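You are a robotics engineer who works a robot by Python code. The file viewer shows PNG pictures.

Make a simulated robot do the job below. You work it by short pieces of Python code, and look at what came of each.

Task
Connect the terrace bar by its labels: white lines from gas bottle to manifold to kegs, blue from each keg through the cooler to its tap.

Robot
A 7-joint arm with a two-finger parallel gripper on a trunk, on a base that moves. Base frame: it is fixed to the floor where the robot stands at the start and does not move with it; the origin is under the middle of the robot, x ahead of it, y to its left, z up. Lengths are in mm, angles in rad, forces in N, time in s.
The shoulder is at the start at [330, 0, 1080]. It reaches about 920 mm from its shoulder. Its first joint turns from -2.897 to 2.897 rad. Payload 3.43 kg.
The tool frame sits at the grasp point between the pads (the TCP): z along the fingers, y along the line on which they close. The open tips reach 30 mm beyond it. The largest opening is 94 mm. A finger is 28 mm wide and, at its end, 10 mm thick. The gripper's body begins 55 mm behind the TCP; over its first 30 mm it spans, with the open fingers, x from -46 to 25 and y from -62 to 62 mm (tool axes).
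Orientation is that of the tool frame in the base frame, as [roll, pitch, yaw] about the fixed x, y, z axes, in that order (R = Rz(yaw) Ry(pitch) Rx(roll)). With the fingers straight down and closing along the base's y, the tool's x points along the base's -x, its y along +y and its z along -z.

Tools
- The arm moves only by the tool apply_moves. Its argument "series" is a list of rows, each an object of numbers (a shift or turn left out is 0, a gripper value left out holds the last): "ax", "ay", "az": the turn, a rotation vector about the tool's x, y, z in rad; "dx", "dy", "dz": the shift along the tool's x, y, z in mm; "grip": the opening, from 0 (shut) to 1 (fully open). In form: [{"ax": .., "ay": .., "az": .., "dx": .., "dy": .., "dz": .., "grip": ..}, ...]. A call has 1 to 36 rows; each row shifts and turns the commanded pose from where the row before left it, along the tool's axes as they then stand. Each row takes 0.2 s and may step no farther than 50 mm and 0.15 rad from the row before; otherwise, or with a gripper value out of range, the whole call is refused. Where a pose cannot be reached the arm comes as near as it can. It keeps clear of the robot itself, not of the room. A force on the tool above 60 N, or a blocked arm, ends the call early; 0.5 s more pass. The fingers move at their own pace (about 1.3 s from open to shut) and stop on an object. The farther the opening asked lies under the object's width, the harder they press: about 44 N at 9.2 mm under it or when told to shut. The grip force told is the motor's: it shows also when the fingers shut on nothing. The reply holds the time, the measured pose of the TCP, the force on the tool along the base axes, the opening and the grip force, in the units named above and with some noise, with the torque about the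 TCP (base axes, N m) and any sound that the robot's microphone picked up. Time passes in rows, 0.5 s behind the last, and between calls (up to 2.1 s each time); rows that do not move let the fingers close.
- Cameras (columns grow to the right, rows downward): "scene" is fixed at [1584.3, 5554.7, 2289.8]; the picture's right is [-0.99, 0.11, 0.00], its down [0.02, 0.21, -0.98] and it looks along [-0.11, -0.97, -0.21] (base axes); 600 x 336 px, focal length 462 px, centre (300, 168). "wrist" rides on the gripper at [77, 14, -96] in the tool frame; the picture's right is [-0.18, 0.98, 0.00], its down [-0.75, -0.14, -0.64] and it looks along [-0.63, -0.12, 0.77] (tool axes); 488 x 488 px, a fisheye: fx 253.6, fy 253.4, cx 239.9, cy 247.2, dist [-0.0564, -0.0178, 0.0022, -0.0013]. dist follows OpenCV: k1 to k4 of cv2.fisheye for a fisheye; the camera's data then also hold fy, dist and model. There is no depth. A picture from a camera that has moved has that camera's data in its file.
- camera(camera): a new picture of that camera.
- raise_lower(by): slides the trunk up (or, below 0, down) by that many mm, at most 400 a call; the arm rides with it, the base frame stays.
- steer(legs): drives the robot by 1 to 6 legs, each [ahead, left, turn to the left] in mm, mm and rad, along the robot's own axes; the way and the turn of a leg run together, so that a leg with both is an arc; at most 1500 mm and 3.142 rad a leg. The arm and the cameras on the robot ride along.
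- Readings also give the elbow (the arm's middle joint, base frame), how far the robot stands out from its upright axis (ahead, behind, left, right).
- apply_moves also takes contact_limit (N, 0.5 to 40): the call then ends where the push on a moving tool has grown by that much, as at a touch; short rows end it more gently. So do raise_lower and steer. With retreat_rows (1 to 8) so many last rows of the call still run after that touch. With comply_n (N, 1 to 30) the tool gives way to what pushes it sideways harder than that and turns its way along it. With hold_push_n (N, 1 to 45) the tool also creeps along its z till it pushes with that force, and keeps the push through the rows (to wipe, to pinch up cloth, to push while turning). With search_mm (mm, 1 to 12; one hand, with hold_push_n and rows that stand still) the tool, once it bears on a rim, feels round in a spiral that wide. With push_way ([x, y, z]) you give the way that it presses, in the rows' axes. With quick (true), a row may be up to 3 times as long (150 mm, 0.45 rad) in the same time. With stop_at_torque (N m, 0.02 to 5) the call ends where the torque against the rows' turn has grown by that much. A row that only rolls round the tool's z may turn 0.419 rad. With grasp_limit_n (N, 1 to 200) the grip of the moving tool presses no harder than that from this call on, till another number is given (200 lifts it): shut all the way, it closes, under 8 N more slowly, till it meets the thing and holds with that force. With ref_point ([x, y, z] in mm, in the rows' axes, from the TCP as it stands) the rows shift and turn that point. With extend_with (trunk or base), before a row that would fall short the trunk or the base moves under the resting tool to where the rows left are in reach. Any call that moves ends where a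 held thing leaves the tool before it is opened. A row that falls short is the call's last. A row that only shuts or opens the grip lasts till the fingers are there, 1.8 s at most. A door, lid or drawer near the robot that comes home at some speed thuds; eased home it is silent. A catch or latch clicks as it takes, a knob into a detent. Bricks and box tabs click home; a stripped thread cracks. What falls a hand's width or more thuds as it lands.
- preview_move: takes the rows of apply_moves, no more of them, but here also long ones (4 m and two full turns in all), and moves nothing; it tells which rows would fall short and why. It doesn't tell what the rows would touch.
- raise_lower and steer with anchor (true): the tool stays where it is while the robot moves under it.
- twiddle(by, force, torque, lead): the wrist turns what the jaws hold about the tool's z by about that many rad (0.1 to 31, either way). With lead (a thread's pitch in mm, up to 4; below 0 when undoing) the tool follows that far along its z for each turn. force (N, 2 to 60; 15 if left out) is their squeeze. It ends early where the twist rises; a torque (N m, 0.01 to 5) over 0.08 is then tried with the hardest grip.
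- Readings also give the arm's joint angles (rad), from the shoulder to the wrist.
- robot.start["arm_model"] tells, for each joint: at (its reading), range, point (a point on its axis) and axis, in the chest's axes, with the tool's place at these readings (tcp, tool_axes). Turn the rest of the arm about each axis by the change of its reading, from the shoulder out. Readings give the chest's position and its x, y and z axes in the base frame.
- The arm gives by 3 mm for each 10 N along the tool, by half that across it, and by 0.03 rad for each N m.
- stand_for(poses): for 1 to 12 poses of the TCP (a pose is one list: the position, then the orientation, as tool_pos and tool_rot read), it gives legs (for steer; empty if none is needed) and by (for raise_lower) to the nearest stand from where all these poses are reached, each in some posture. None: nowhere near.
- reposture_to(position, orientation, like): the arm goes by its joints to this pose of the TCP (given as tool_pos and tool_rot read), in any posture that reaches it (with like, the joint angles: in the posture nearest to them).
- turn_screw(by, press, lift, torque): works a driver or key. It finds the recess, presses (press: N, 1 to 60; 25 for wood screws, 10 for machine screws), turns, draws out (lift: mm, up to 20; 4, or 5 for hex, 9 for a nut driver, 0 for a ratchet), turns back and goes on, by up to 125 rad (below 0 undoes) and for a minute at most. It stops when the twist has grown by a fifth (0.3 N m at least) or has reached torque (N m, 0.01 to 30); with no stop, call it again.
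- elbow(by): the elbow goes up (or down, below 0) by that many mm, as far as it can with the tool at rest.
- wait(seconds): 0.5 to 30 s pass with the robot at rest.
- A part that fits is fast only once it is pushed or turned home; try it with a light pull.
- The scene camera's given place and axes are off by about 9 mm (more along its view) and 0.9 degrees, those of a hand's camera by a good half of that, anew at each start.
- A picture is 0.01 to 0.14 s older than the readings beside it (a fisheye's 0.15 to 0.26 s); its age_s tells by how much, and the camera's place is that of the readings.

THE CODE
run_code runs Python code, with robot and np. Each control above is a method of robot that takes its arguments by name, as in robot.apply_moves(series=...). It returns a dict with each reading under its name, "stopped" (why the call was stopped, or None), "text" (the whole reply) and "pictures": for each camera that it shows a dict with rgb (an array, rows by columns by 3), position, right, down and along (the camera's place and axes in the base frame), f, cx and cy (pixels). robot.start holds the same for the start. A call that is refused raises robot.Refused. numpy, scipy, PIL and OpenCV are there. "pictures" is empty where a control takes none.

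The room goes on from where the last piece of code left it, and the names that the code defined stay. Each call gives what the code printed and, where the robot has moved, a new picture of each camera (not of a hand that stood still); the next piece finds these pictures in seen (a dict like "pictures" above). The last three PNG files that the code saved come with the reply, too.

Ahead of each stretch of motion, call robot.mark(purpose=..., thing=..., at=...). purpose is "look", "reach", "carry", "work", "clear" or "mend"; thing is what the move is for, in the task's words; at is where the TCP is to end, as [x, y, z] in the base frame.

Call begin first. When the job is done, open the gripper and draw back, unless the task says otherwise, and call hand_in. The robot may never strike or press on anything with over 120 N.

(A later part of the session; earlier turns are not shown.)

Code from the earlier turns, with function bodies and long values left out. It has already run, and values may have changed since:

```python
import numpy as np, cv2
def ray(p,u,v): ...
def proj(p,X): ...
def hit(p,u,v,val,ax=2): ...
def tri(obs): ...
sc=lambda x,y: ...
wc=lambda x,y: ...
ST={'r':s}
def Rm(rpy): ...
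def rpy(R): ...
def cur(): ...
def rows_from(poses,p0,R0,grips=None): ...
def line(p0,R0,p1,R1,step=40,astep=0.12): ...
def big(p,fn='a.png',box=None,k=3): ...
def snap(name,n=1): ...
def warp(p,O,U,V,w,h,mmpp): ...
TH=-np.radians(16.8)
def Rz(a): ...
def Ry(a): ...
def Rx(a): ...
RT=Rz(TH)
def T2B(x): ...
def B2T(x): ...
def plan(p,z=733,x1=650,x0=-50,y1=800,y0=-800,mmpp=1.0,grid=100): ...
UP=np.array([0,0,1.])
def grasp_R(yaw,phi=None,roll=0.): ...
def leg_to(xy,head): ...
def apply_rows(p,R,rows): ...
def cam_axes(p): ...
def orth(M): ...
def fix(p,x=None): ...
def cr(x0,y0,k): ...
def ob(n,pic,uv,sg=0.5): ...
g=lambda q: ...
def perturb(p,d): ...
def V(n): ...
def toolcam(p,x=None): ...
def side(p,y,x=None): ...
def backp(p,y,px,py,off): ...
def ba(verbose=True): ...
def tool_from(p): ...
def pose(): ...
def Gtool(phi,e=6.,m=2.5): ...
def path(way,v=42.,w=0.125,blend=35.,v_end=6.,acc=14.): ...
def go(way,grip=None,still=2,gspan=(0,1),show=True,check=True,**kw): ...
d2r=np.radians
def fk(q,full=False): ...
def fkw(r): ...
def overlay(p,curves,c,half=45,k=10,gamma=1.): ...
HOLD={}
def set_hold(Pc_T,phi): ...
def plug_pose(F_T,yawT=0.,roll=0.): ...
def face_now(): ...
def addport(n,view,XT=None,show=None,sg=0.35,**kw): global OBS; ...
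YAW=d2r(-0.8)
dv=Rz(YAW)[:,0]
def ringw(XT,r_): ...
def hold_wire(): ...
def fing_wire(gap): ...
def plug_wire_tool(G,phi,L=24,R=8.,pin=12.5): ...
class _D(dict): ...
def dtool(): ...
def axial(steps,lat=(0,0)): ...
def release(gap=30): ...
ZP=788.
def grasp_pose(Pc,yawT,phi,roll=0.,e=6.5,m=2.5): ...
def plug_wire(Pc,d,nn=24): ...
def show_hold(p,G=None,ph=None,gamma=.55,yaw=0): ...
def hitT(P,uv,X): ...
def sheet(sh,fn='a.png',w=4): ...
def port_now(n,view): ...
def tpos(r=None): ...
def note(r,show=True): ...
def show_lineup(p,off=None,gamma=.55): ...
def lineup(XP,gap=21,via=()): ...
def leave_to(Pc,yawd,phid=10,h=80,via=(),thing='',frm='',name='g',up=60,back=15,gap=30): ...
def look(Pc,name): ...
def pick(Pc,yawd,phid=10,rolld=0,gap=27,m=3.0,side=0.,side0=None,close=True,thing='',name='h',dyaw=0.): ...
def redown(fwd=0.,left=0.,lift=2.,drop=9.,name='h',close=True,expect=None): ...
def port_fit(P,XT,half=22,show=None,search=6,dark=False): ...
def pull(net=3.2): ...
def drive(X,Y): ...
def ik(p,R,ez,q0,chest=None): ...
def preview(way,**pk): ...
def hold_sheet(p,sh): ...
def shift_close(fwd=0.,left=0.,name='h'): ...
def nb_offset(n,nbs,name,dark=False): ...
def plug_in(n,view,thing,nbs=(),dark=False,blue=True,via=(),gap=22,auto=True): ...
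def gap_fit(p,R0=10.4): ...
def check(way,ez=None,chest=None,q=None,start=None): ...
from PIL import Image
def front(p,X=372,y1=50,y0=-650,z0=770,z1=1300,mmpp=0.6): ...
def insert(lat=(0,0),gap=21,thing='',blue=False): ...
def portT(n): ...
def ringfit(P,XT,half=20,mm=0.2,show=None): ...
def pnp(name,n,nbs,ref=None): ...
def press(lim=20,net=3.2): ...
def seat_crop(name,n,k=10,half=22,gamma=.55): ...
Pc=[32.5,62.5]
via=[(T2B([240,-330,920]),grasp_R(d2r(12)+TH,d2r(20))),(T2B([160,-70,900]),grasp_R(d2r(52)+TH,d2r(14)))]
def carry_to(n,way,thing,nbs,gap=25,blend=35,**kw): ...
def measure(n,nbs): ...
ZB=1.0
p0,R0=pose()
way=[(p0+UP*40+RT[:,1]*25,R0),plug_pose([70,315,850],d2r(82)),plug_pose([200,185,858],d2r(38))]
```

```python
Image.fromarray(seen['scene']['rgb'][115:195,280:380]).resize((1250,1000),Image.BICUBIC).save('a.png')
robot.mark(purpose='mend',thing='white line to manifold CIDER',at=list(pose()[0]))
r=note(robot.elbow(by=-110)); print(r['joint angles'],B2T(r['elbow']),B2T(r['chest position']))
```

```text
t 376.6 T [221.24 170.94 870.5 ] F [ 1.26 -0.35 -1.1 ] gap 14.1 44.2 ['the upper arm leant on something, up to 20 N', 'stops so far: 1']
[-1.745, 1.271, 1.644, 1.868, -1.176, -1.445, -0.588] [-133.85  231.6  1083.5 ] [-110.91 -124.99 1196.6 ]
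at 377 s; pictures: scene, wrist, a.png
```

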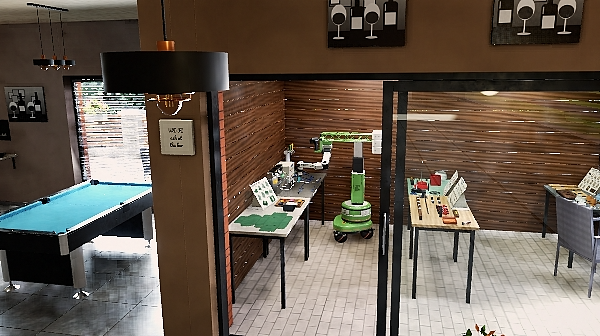

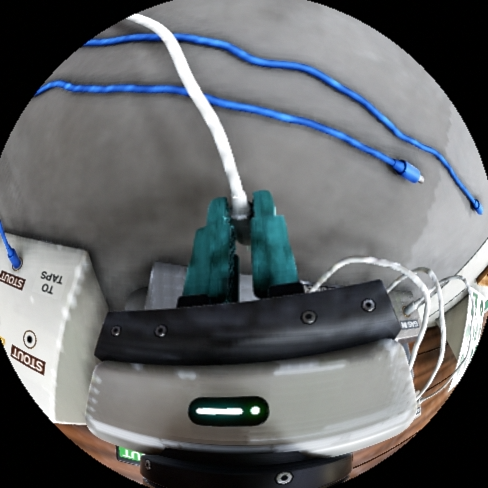

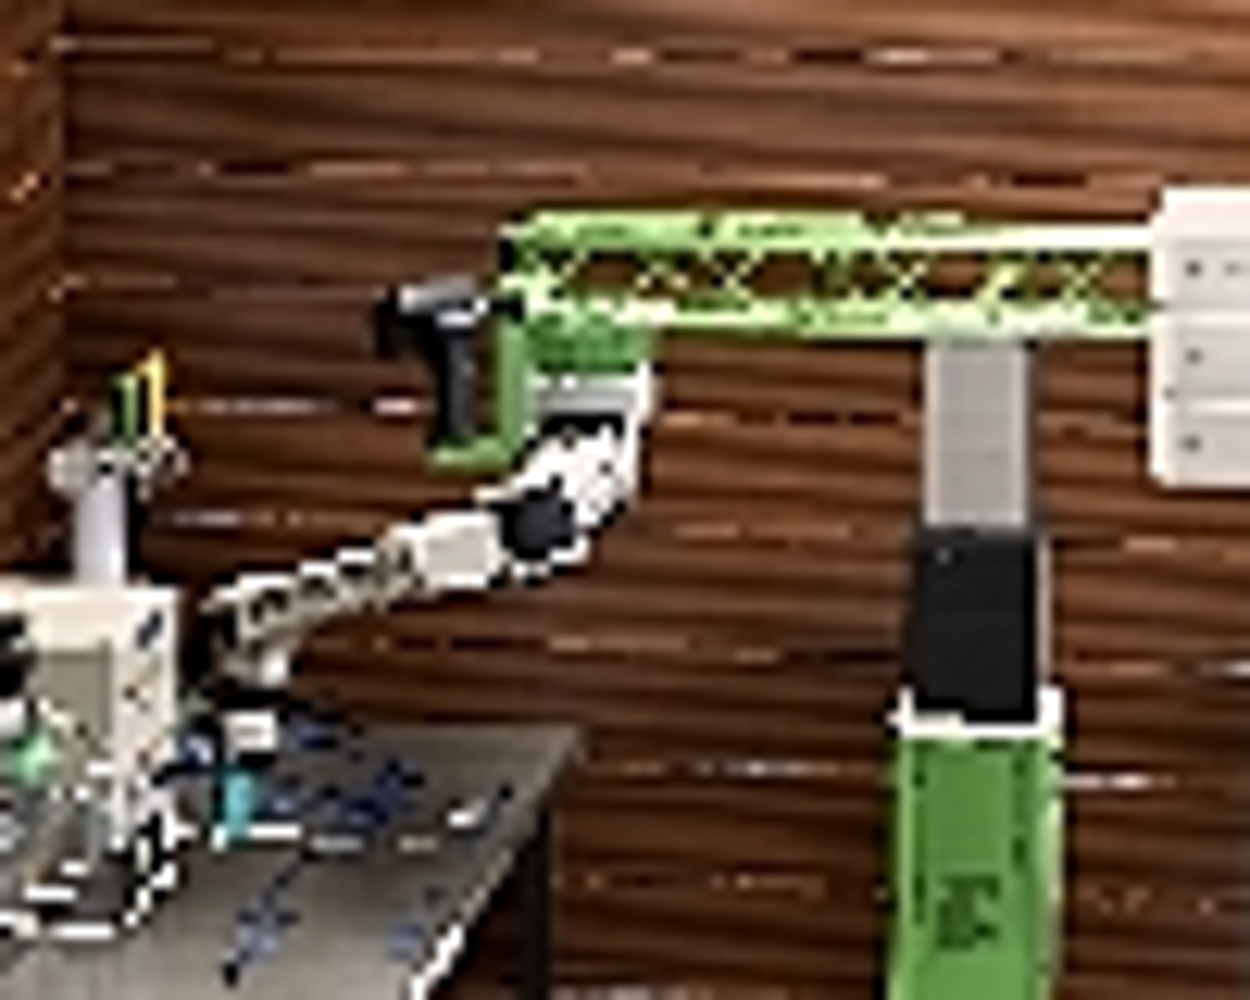

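```python
o,off=carry_to('mCID',[],'white line to manifold CIDER',['mLAG','mSTO','cbSTO','ctSTO'])
```

```text
>> ['stops so far: 1']
t 378.9 rows 11 T [328.69 164.26 853.35] err [-0.34 -1.61  2.33] [ 1. -1. -1.] F [-0.82 -0.04 -0.9 ] gap 14.1 stop None q [-1.456, 1.253, 1.616, 1.517, -1.243, -1.339, -0.068] elbow [ -29.  220. 1087.]
  mLAG [ 0.1  3.8 -1.4] 0.028
  mSTO [ 0.   0.8 -0.6] 0.061
  cbSTO [0.1 3.8 3.2] 0.004
  ctSTO [0.  2.2 1.4] 0.02
shift [-0.2  0.3  0.7] sd [0.3 0.5 0.3] res [-0.4  0.1  0.2  0.2 -0.1 -0.4 -0.   0. ] => gap,left,up [25.12  1.97 -1.65]
between the fingers: left,up [ 1.75 -1.5 ]
at 379 s; pictures: scene, wrist, c.png, a.png, b.png
```

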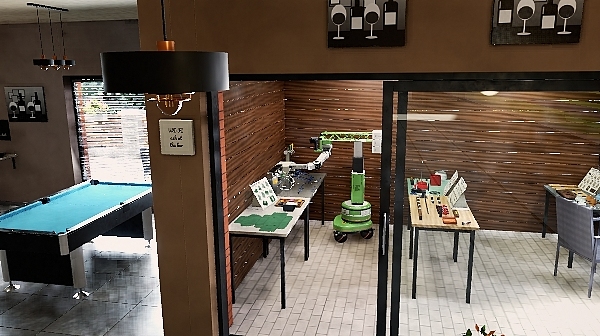

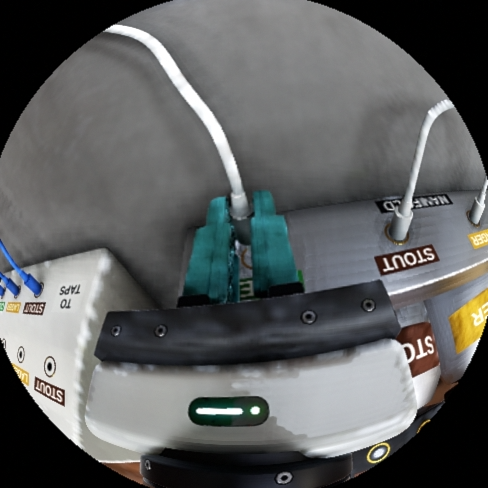

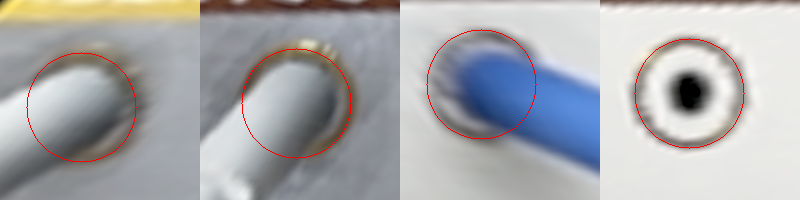

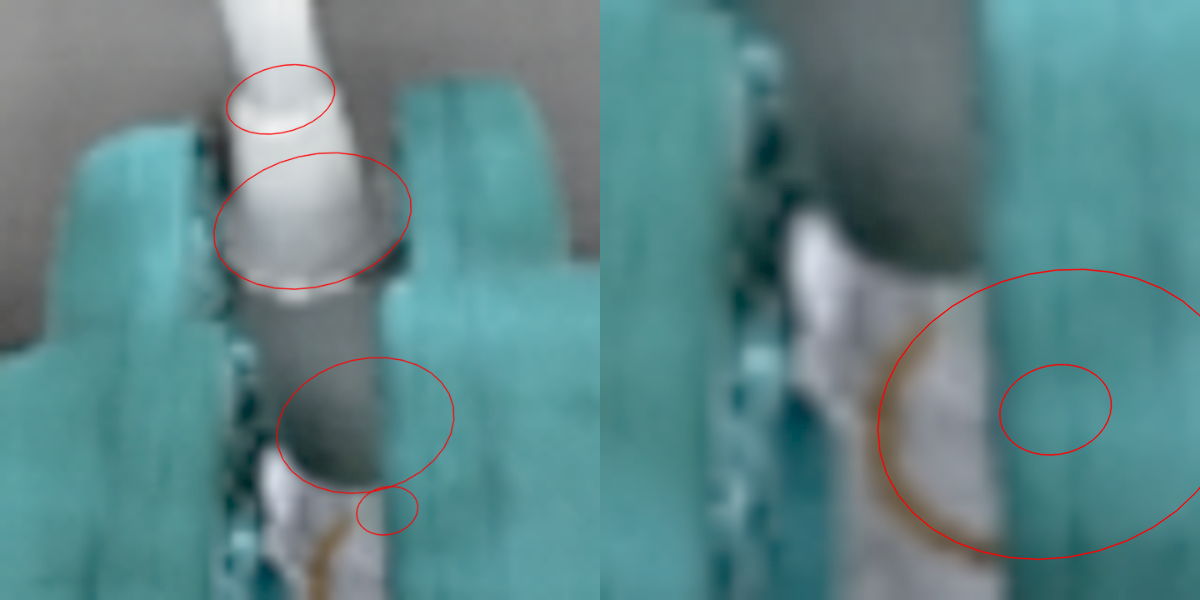

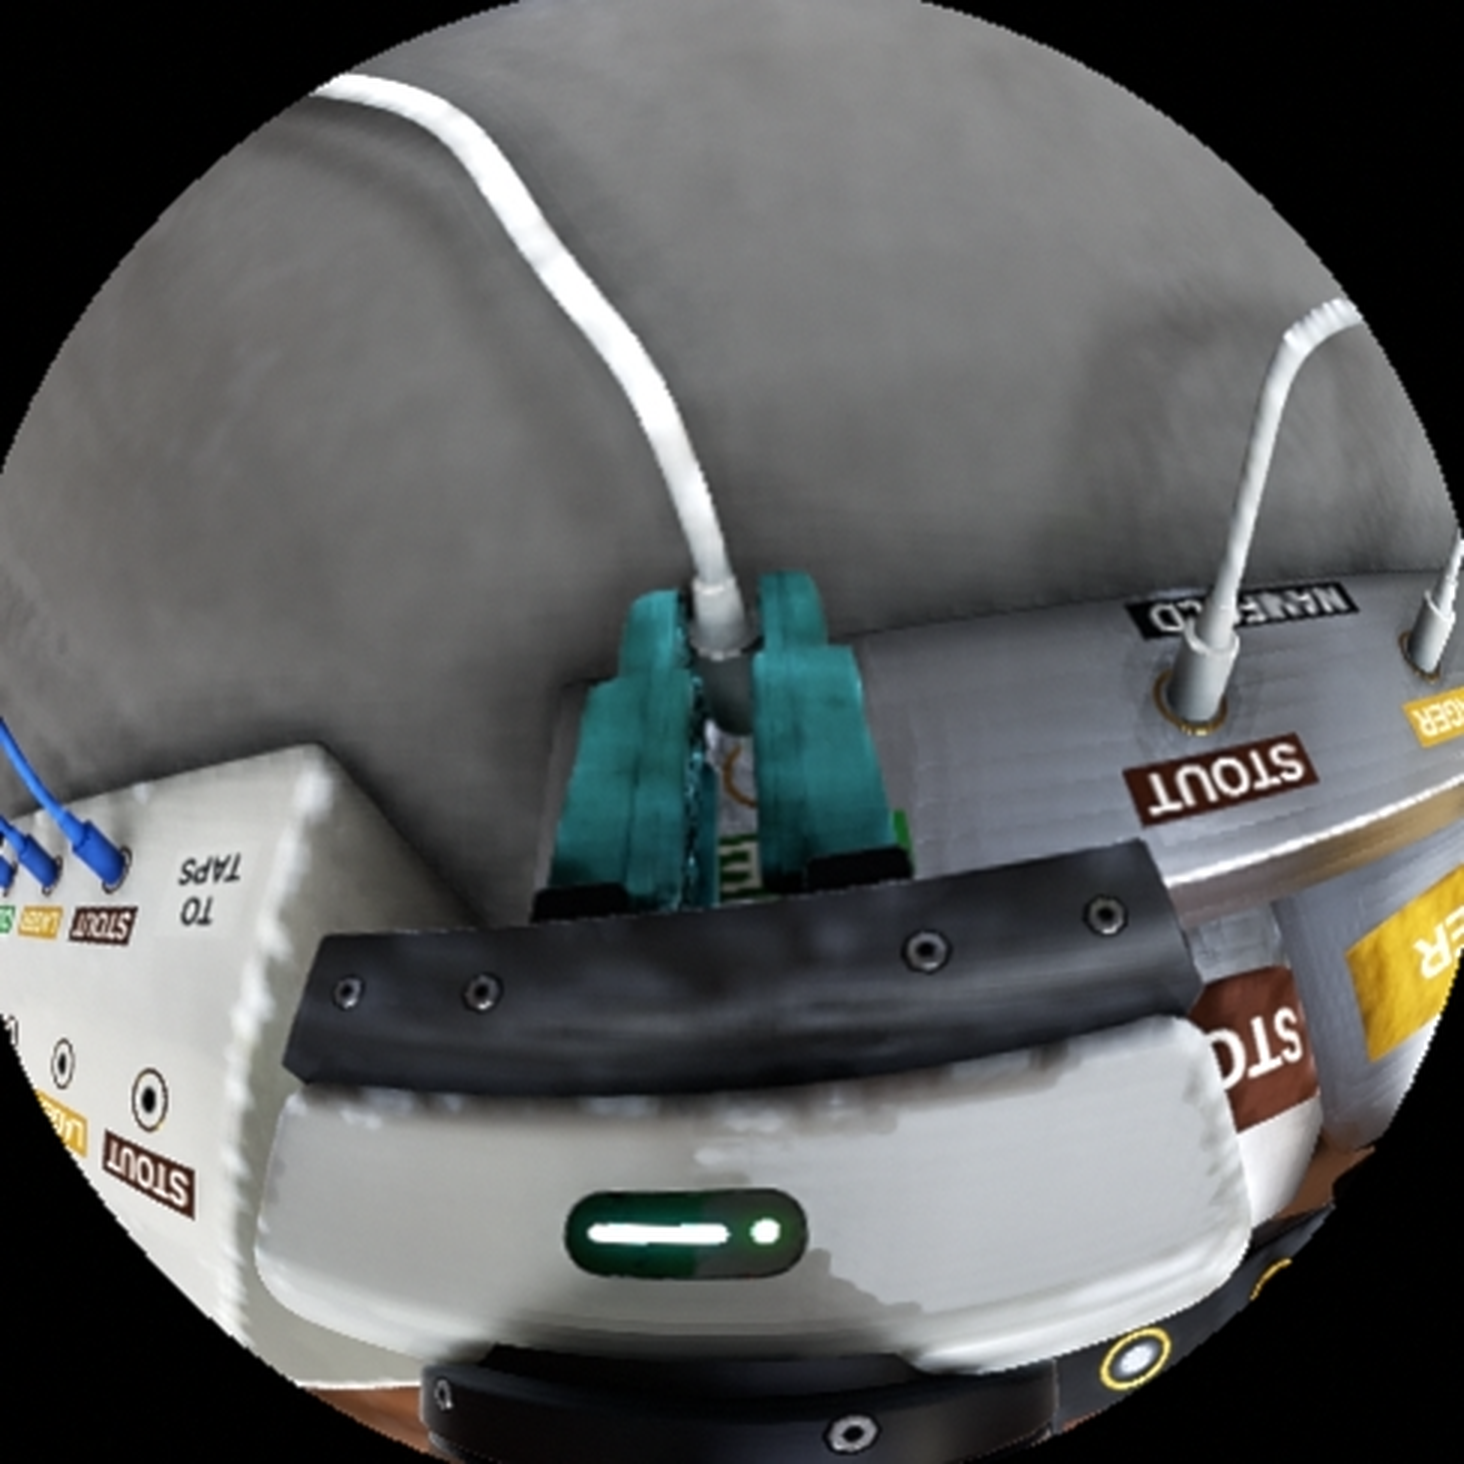

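```python
print(insert((1.7,-1.4),gap=25,thing='white line into manifold CIDER',blue=False))
```

```text
t 380.9 T [347.52 164.05 850.  ] F [-2.55 -0.56 -0.7 ] gap 14.1 43.8 ['stops so far: 1']
advance 18.8
t 383.4 T [354.67 164.22 849.2 ] F [-4.96 -1.91  0.1 ] gap 14.1 44.6 ['heard: snap', 'stops so far: 1', 'stopped in row 10']
advance [25.9  0.3 -1.4]
t 385.3 T [354.79 164.88 849.3 ] F [ 0.8  -0.91 -1.6 ] gap 14.1 44.0 ['stops so far: 1', 'stopped in row 7:']
pull 8.0 moved 0.1
True
at 385 s; pictures: scene, wrist, b.png
```

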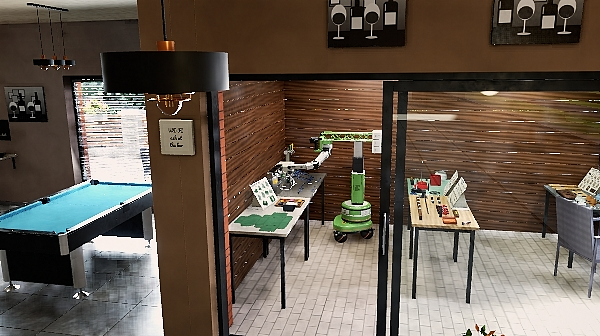

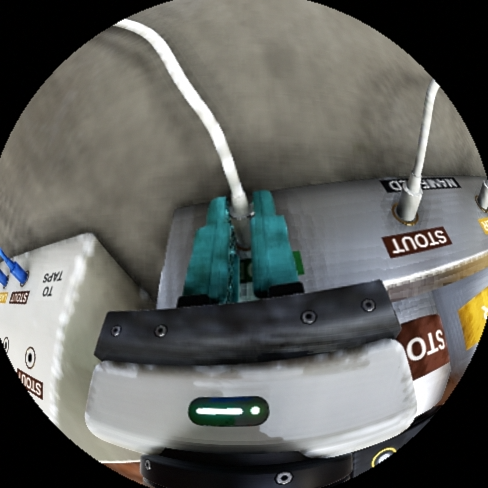

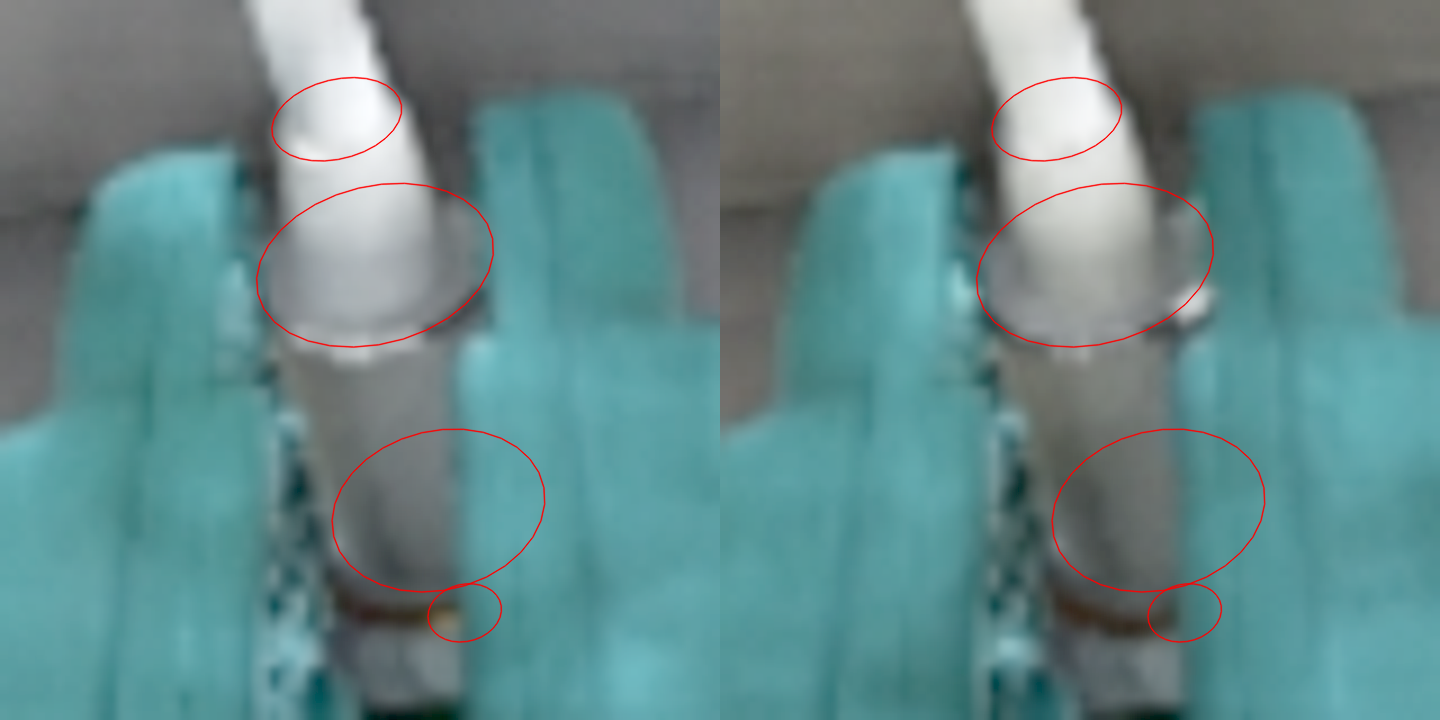

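```python
sc=robot.camera(camera='scene')['pictures']['scene']
crop=Image.fromarray(sc['rgb'][150:200,275:345]).resize((1400,1000),Image.BICUBIC); crop=np.array(crop)
for nm,X in dict(p1R=[2,-283,788],p1L=[9,385,788],p5R=[116,-159,788],p5L=[155,507,788],p6L=[180,325,788],a=[50,-100,788],b=[50,-200,788],cor=[-27,655,780]).items():
    uv=proj(sc,T2B(X)).ravel(); c=(int((uv[0]-275+.5)*20),int((uv[1]-150+.5)*20)); cv2.circle(crop,c,6,(255,0,0),2); cv2.putText(crop,nm,(c[0]+8,c[1]),0,0.6,(255,0,0),2)
Image.fromarray(crop).save('a.png')
p0,R0=pose()
for dz in(0,80,120):
  for ez in(-110,-170):
    ch=B2T(ST['r']['chest position'])+UP*dz
    pg,Rg=grasp_pose([50,-120,ZP],d2r(-100),d2r(10))
    print(dz,ez); q=check([(T2B([200,40,930]),grasp_R(d2r(-50)+TH,d2r(10))),(pg-Rg[:,2]*60,Rg),(pg,Rg),(pg+UP*60,Rg),plug_pose([200,20,960],d2r(-50)),plug_pose(portT('cidGAS'),YAW)],ez=ez,chest=ch,start=(p0+UP*max(dz,50),R0))
```

```text
0 -110
margins [1.15 0.84 0.39 0.02 1.41 0.12 2.27] err 0.0 end q [-1.04  1.2   0.87  1.26 -0.95 -1.88  0.08] elbow x max 96.0 end [  96.  166. 1095.]
0 -170
margins [ 1.1   1.02  0.45  0.02  1.5  -0.12  2.16] err 0.0 end q [-0.79  1.    0.32  1.35 -0.44 -2.13  0.34] elbow x max 131.0 end [ 131.  103. 1035.]
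80 -110
margins [1.14 0.82 0.17 0.16 1.53 0.39 2.3 ] err 0.0 end q [-1.13  1.23  1.2   1.23 -1.12 -1.61  0.02] elbow x max 74.0 end [  74.  181. 1175.]
80 -170
margins [1.07 1.   0.24 0.16 1.62 0.18 2.12] err 0.0 end q [-1.02  1.02  0.8   1.28 -0.77 -1.83  0.16] elbow x max 87.0 end [  87.  143. 1115.]
120 -110
margins [1.16 0.81 0.06 0.25 1.56 0.52 2.33] err 0.0 end q [-1.15  1.25  1.34  1.2  -1.18 -1.48  0.01] elbow x max 70.0 end [  70.  183. 1215.]
120 -170
margins [1.07 0.99 0.16 0.25 1.67 0.31 2.13] err 0.0 end q [-1.07  1.04  0.97  1.24 -0.86 -1.7   0.13] elbow x max 75.0 end [  75.  151. 1155.]
at 385 s; pictures: a.png
```

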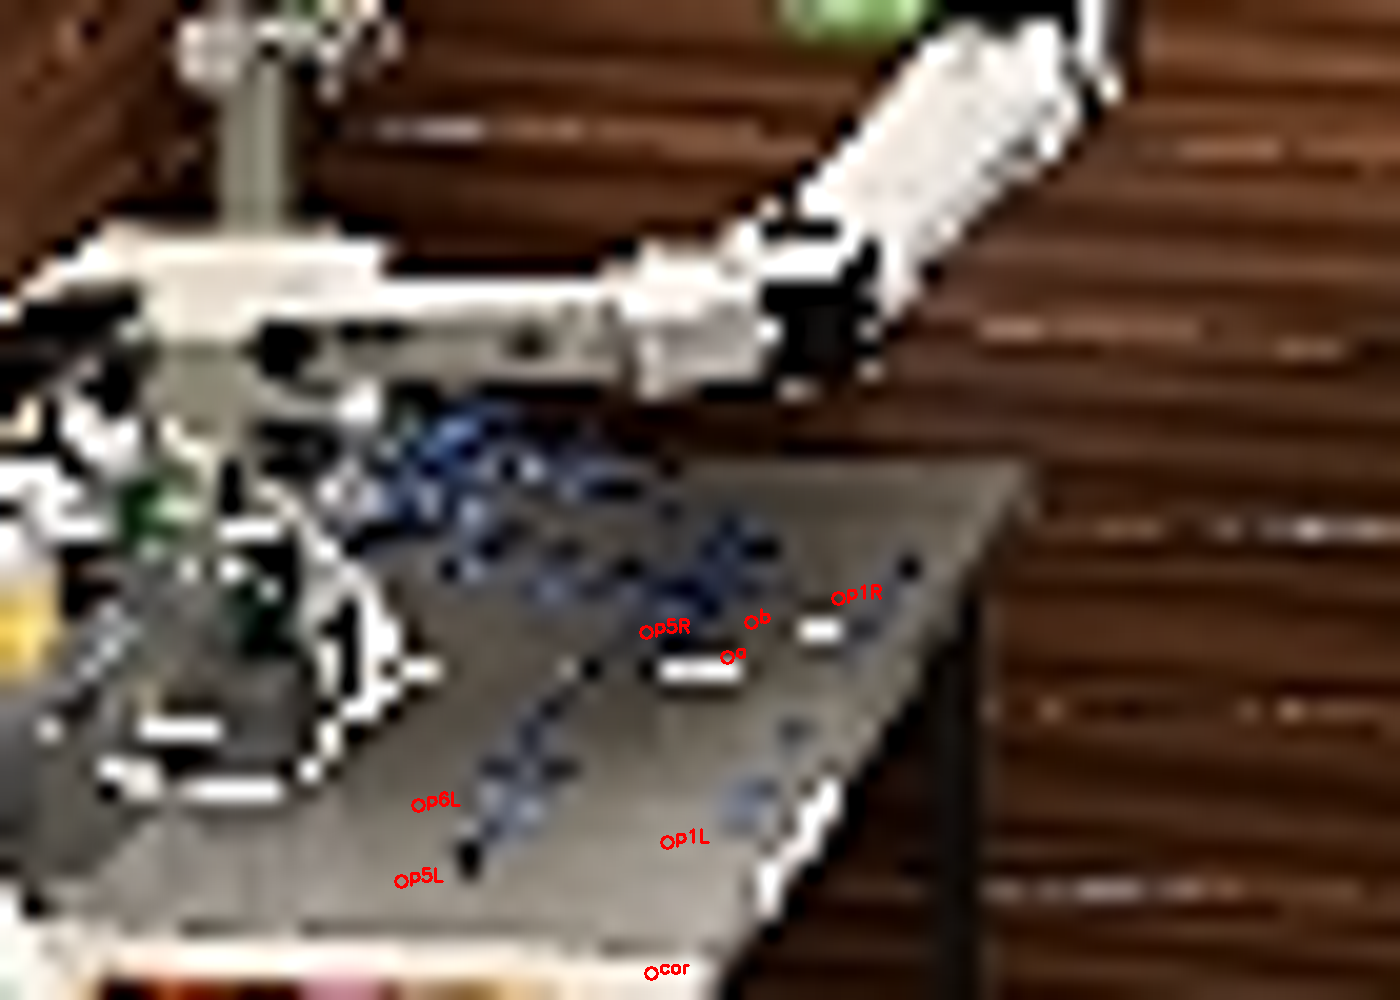

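```python
p0,R0=pose(); robot.mark(purpose='clear',thing='white line in manifold CIDER',at=list(p0+UP*80)); release(30)
r=note(robot.raise_lower(by=80)); print(B2T(r['chest position']),B2T(r['elbow']))
Pc=[40,-100]; pg,Rg=grasp_pose([Pc[0],Pc[1],ZP],d2r(-108),d2r(10))
way=[(T2B([200,50,915]),grasp_R(d2r(-50)+TH,d2r(10))),(pg-Rg[:,2]*65,Rg)]; check(way)
robot.mark(purpose='reach',thing='white line (cider gas), free plug',at=list(pg))
r=go(way,still=4,blend=40); look(Pc,'g2R')
```

```text
>> ['stops so far: 1']
t 388.3 T [354.09 163.73 928.4 ] F [ 0.32 -0.01 -0.6 ] gap 30.4 0.0 ['stops so far: 1']
[-109.39 -125.16 1282.9 ] [  -4.94  212.54 1163.6 ]
margins [1.13 0.86 0.32 0.17 1.59 0.67 2.  ] err 0.0 end q [-1.65  1.31  2.25  2.4  -1.03 -1.26  1.  ] elbow x max -15.0 end [-106.  228. 1164.]
  >> ['stops so far: 1']
t 392.8 rows 22 T [ 46.12 -82.91 876.27] err [ 0.   -1.74 -1.04] [ 2. -2.  7.] F [-0.51  1.    0.2 ] gap 30.4 stop None q [-1.634, 1.307, 2.25, 2.402, -1.023, -1.251, 0.974] elbow [-101.  228. 1165.]
at 393 s; pictures: scene, wrist, a.png, b.png
```

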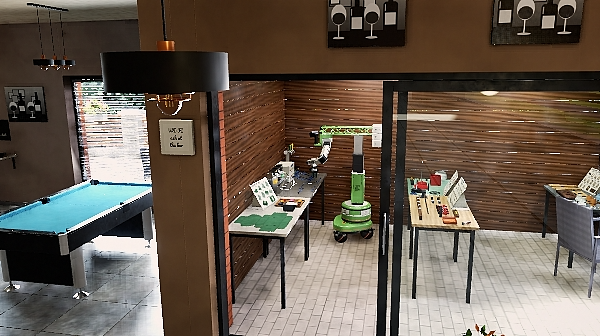

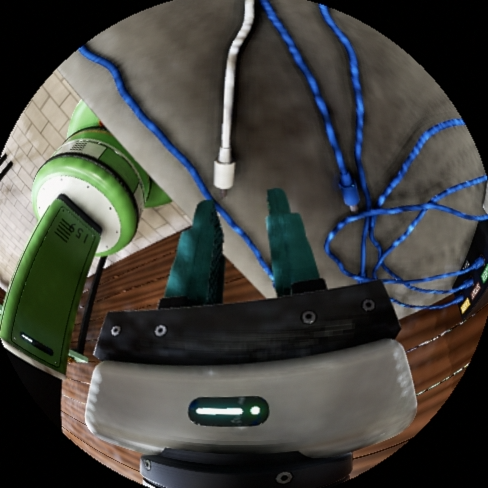

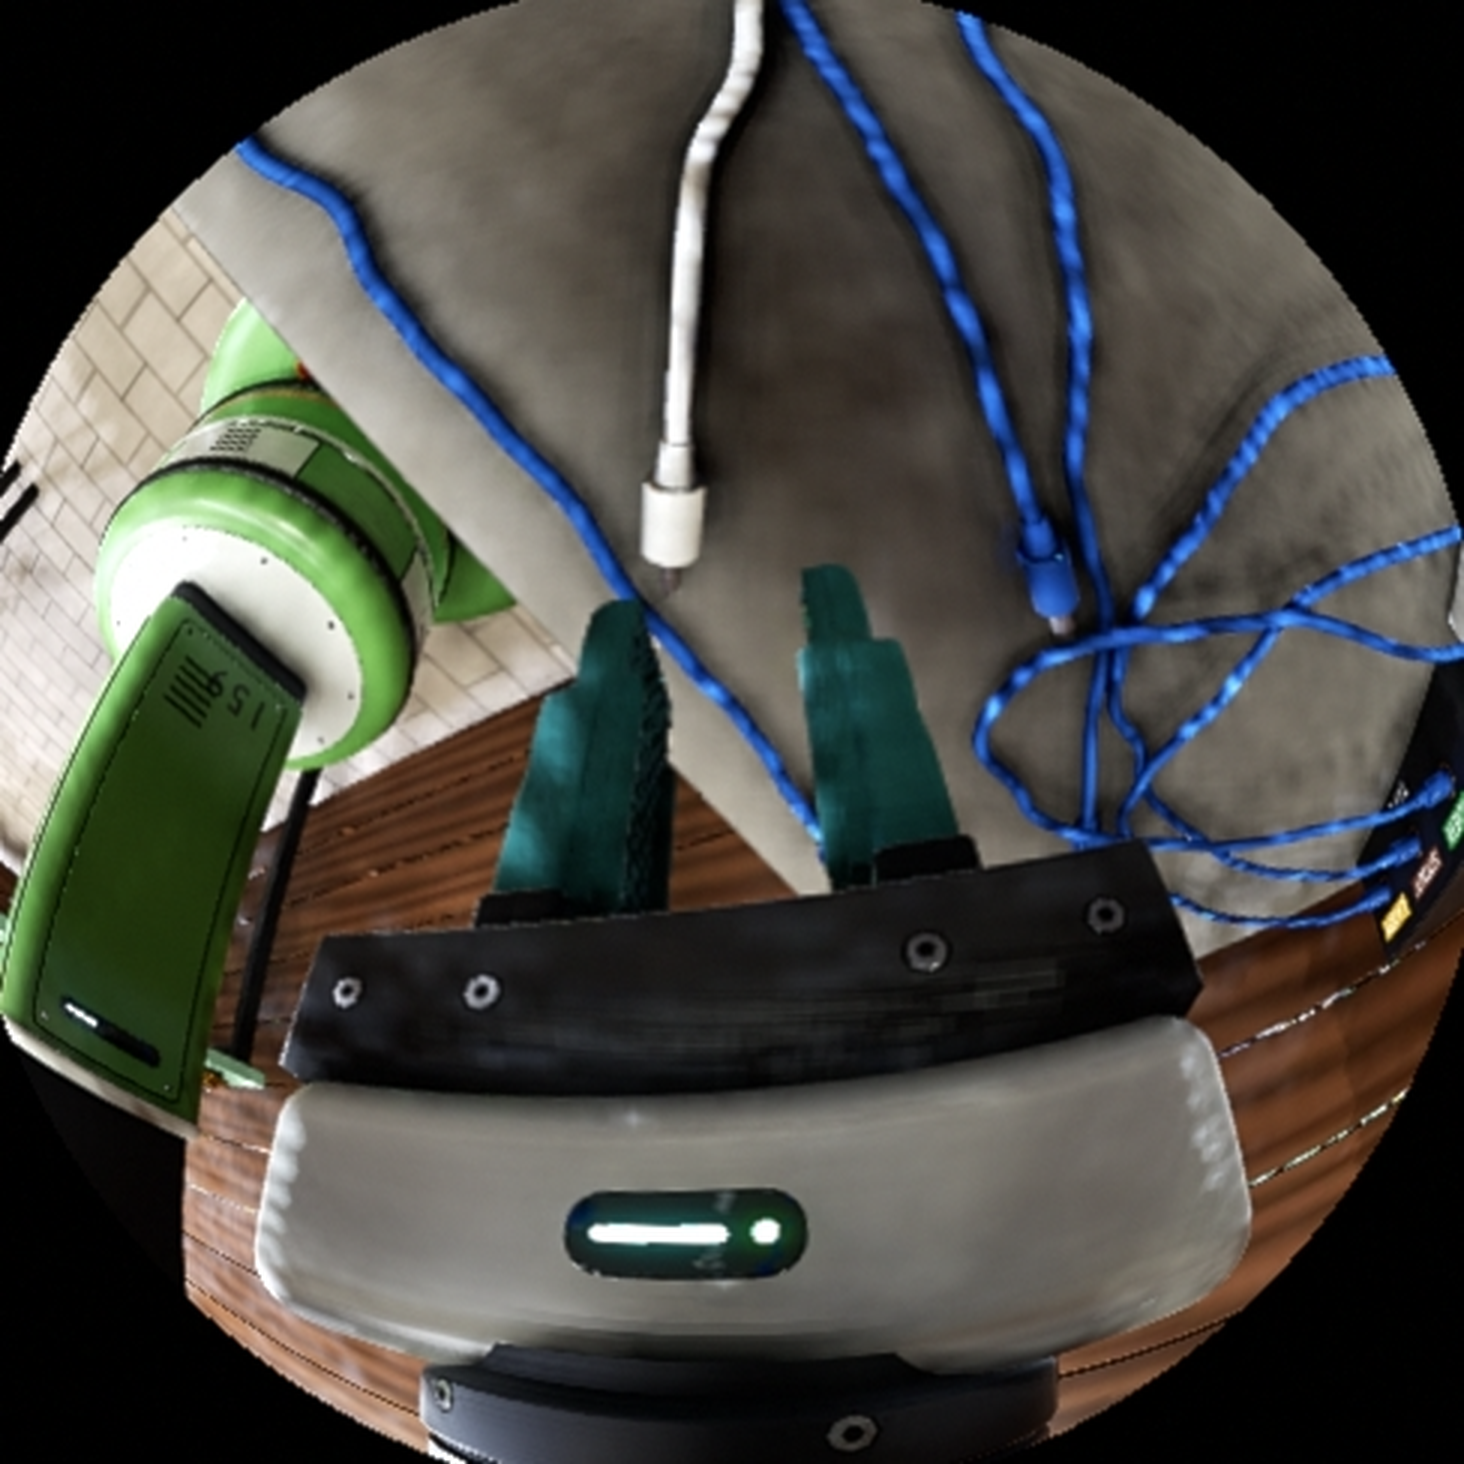

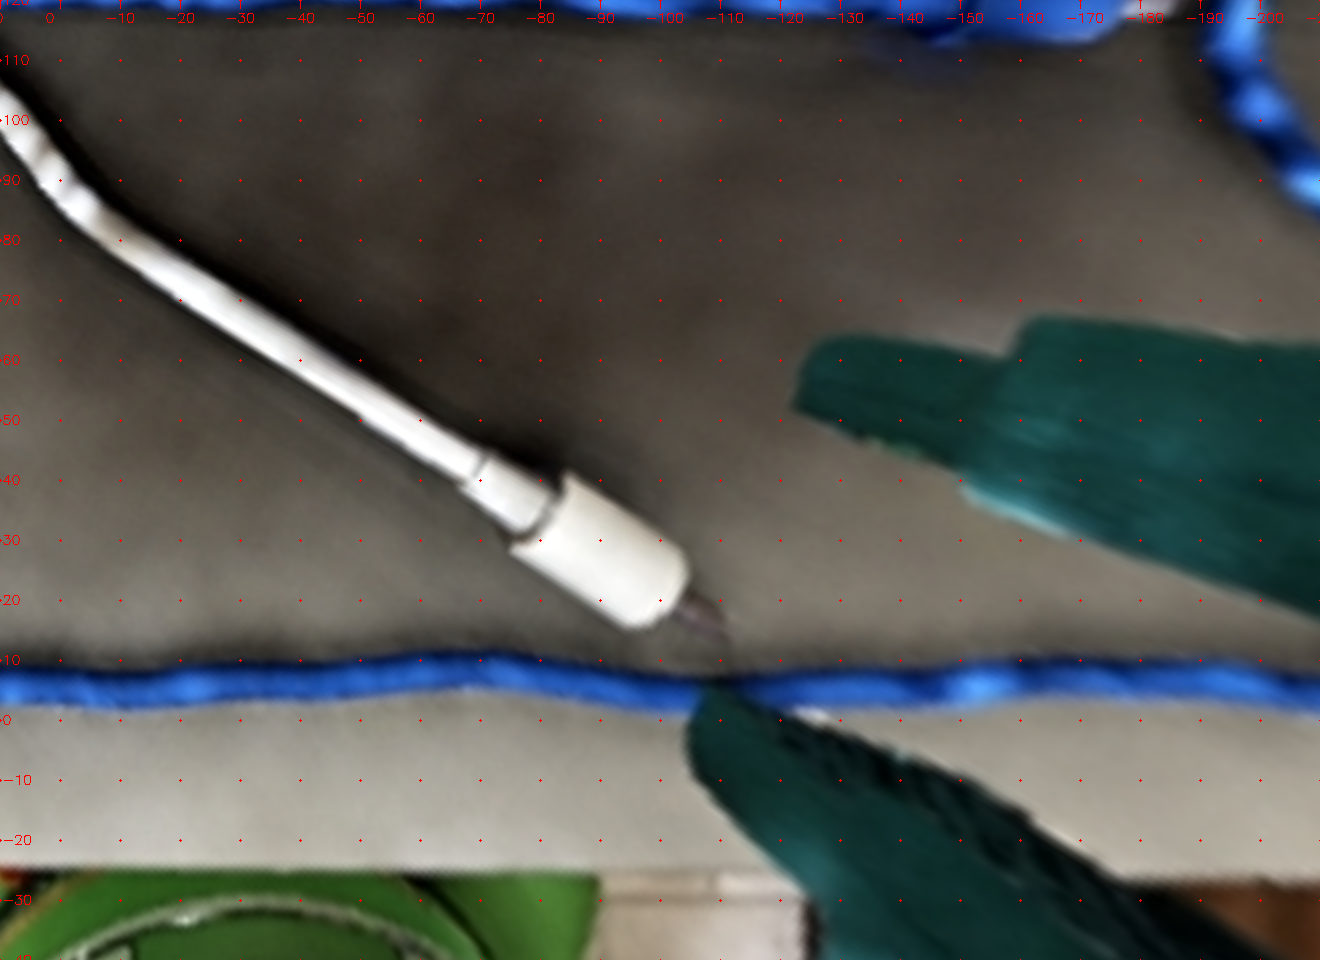

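```python
pg,Rg=grasp_pose([28.2,-89.6,ZP],d2r(-123.3),d2r(10)); check([(pg,Rg)]); print(preview([(pg-UP*4,Rg)]))
pick([28.2,-89.6],-123.3,phid=10,gap=25,m=5.2,side=6.5,side0=1.5,thing='white line (cider gas), free plug',name='h2R'); print(ST['r']['joint angles'],B2T(ST['r']['elbow']))
```

```text
margins [1.25 0.84 0.13 0.19 1.85 0.79 1.85] err 0.0 end q [-1.48  1.32  2.43  2.26 -0.94 -1.07  1.15] elbow x max -52.0 end [ -52.  224. 1165.]
(5, 'every row is in reach')
  >> ['stops so far: 1', 'stopped in row 17']
touch True off plan [ 1.35  0.91 -0.02] F [ 0.69  0.83 -0.2 ]
t 399.0 T [ 40.57 -82.81 812.1 ] F [-0.6  -0.08  1.  ] gap 14.4 44.0 ['stops so far: 1']
[-1.536, 1.269, 2.391, 2.244, -0.946, -1.138, 1.22] [ -71.87  219.7  1147.  ]
at 399 s; pictures: scene, wrist, a.png
```

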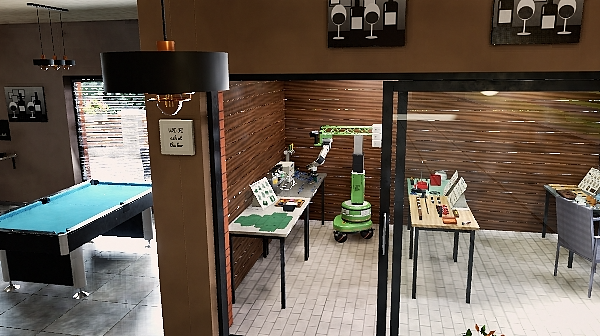

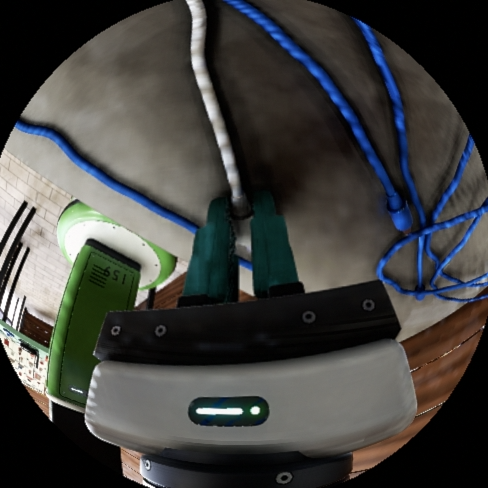

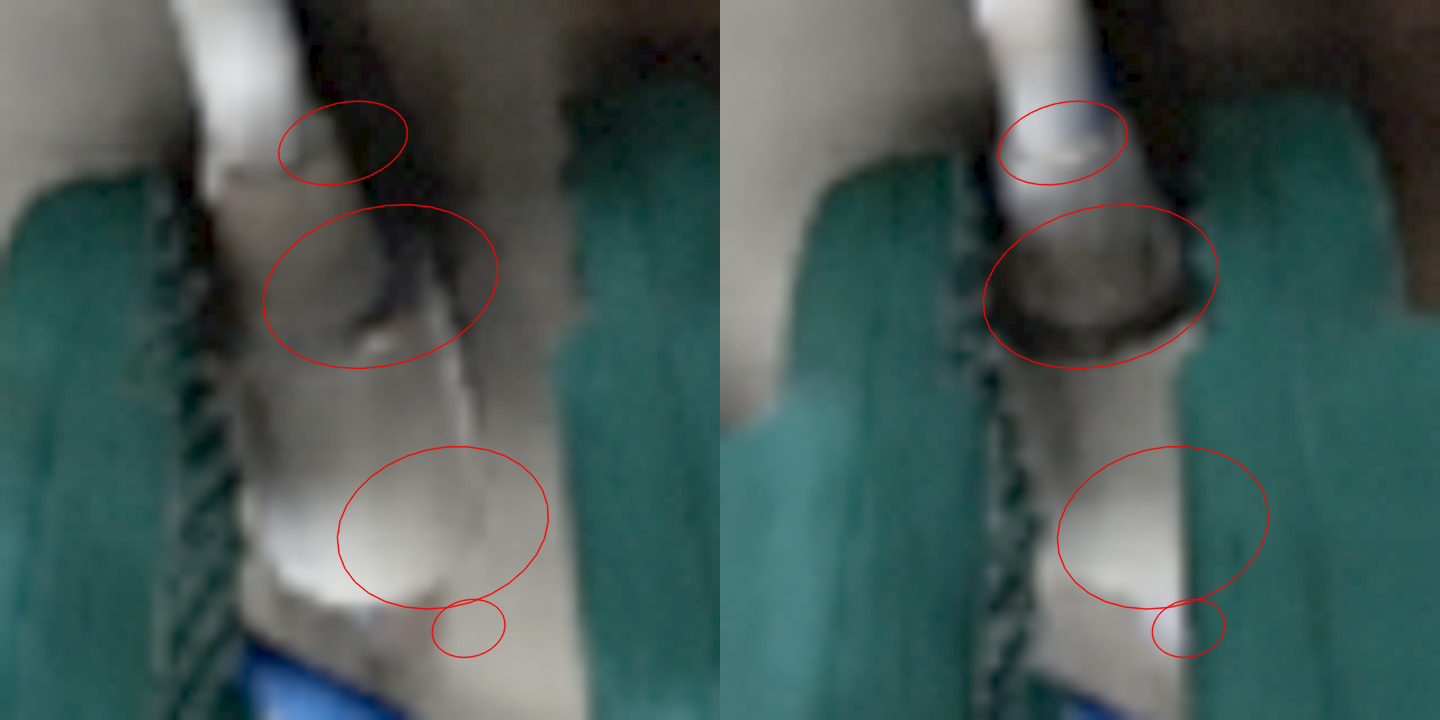

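```python
HOLD.update(G=Gtool(d2r(10),7,4.0),phi=d2r(10),light=False); ZB=1.0
p0,R0=pose()
way=[(p0+UP*45+RT[:,0]*15,R0),plug_pose([135,-60,900],d2r(-78)),plug_pose([265,70,995],d2r(-30))]
check(way+[plug_pose(portT('cidGAS'),YAW)])
o,off=carry_to('cidGAS',way,'white line to cider keg GAS',['cidOUT','stoOUT','stoGAS','lagOUT'],blend=45)
```

```text
margins [1.15 0.9  0.23 0.25 1.57 0.29 1.75] err 0.0 end q [-1.1   1.14  1.04  1.26 -0.98 -1.71  0.07] elbow x max 78.0 end [  78.  168. 1147.]
  >> ['stops so far: 1']
t 404.3 rows 26 T [ 409.94  154.25 1028.22] err [ 1.31  2.48 -0.76] [-4.  2. -3.] F [-0.87 -0.58 -0.4 ] gap 14.4 stop None q [-1.236, 1.429, 1.531, 1.319, -1.417, -1.4, -0.068] elbow [  49.  206. 1232.]
  cidOUT [0.  1.2 0.2] 0.075
  stoOUT [0.  0.4 0.8] 0.123
  stoGAS [0.  2.8 0. ] 0.08
  lagOUT [0.1 4.6 0.4] 0.029
shift [-0.2  1.   0.5] sd [0.4 0.3 0.3] res [-0.3  0.2  0.8 -0.6 -0.6  0.5 -0.5  0.1] => gap,left,up [23.48 -1.25  1.32]
between the fingers: left,up [-0.5   1.75]
at 406 s; pictures: scene, wrist, c.png, a.png, b.png
```

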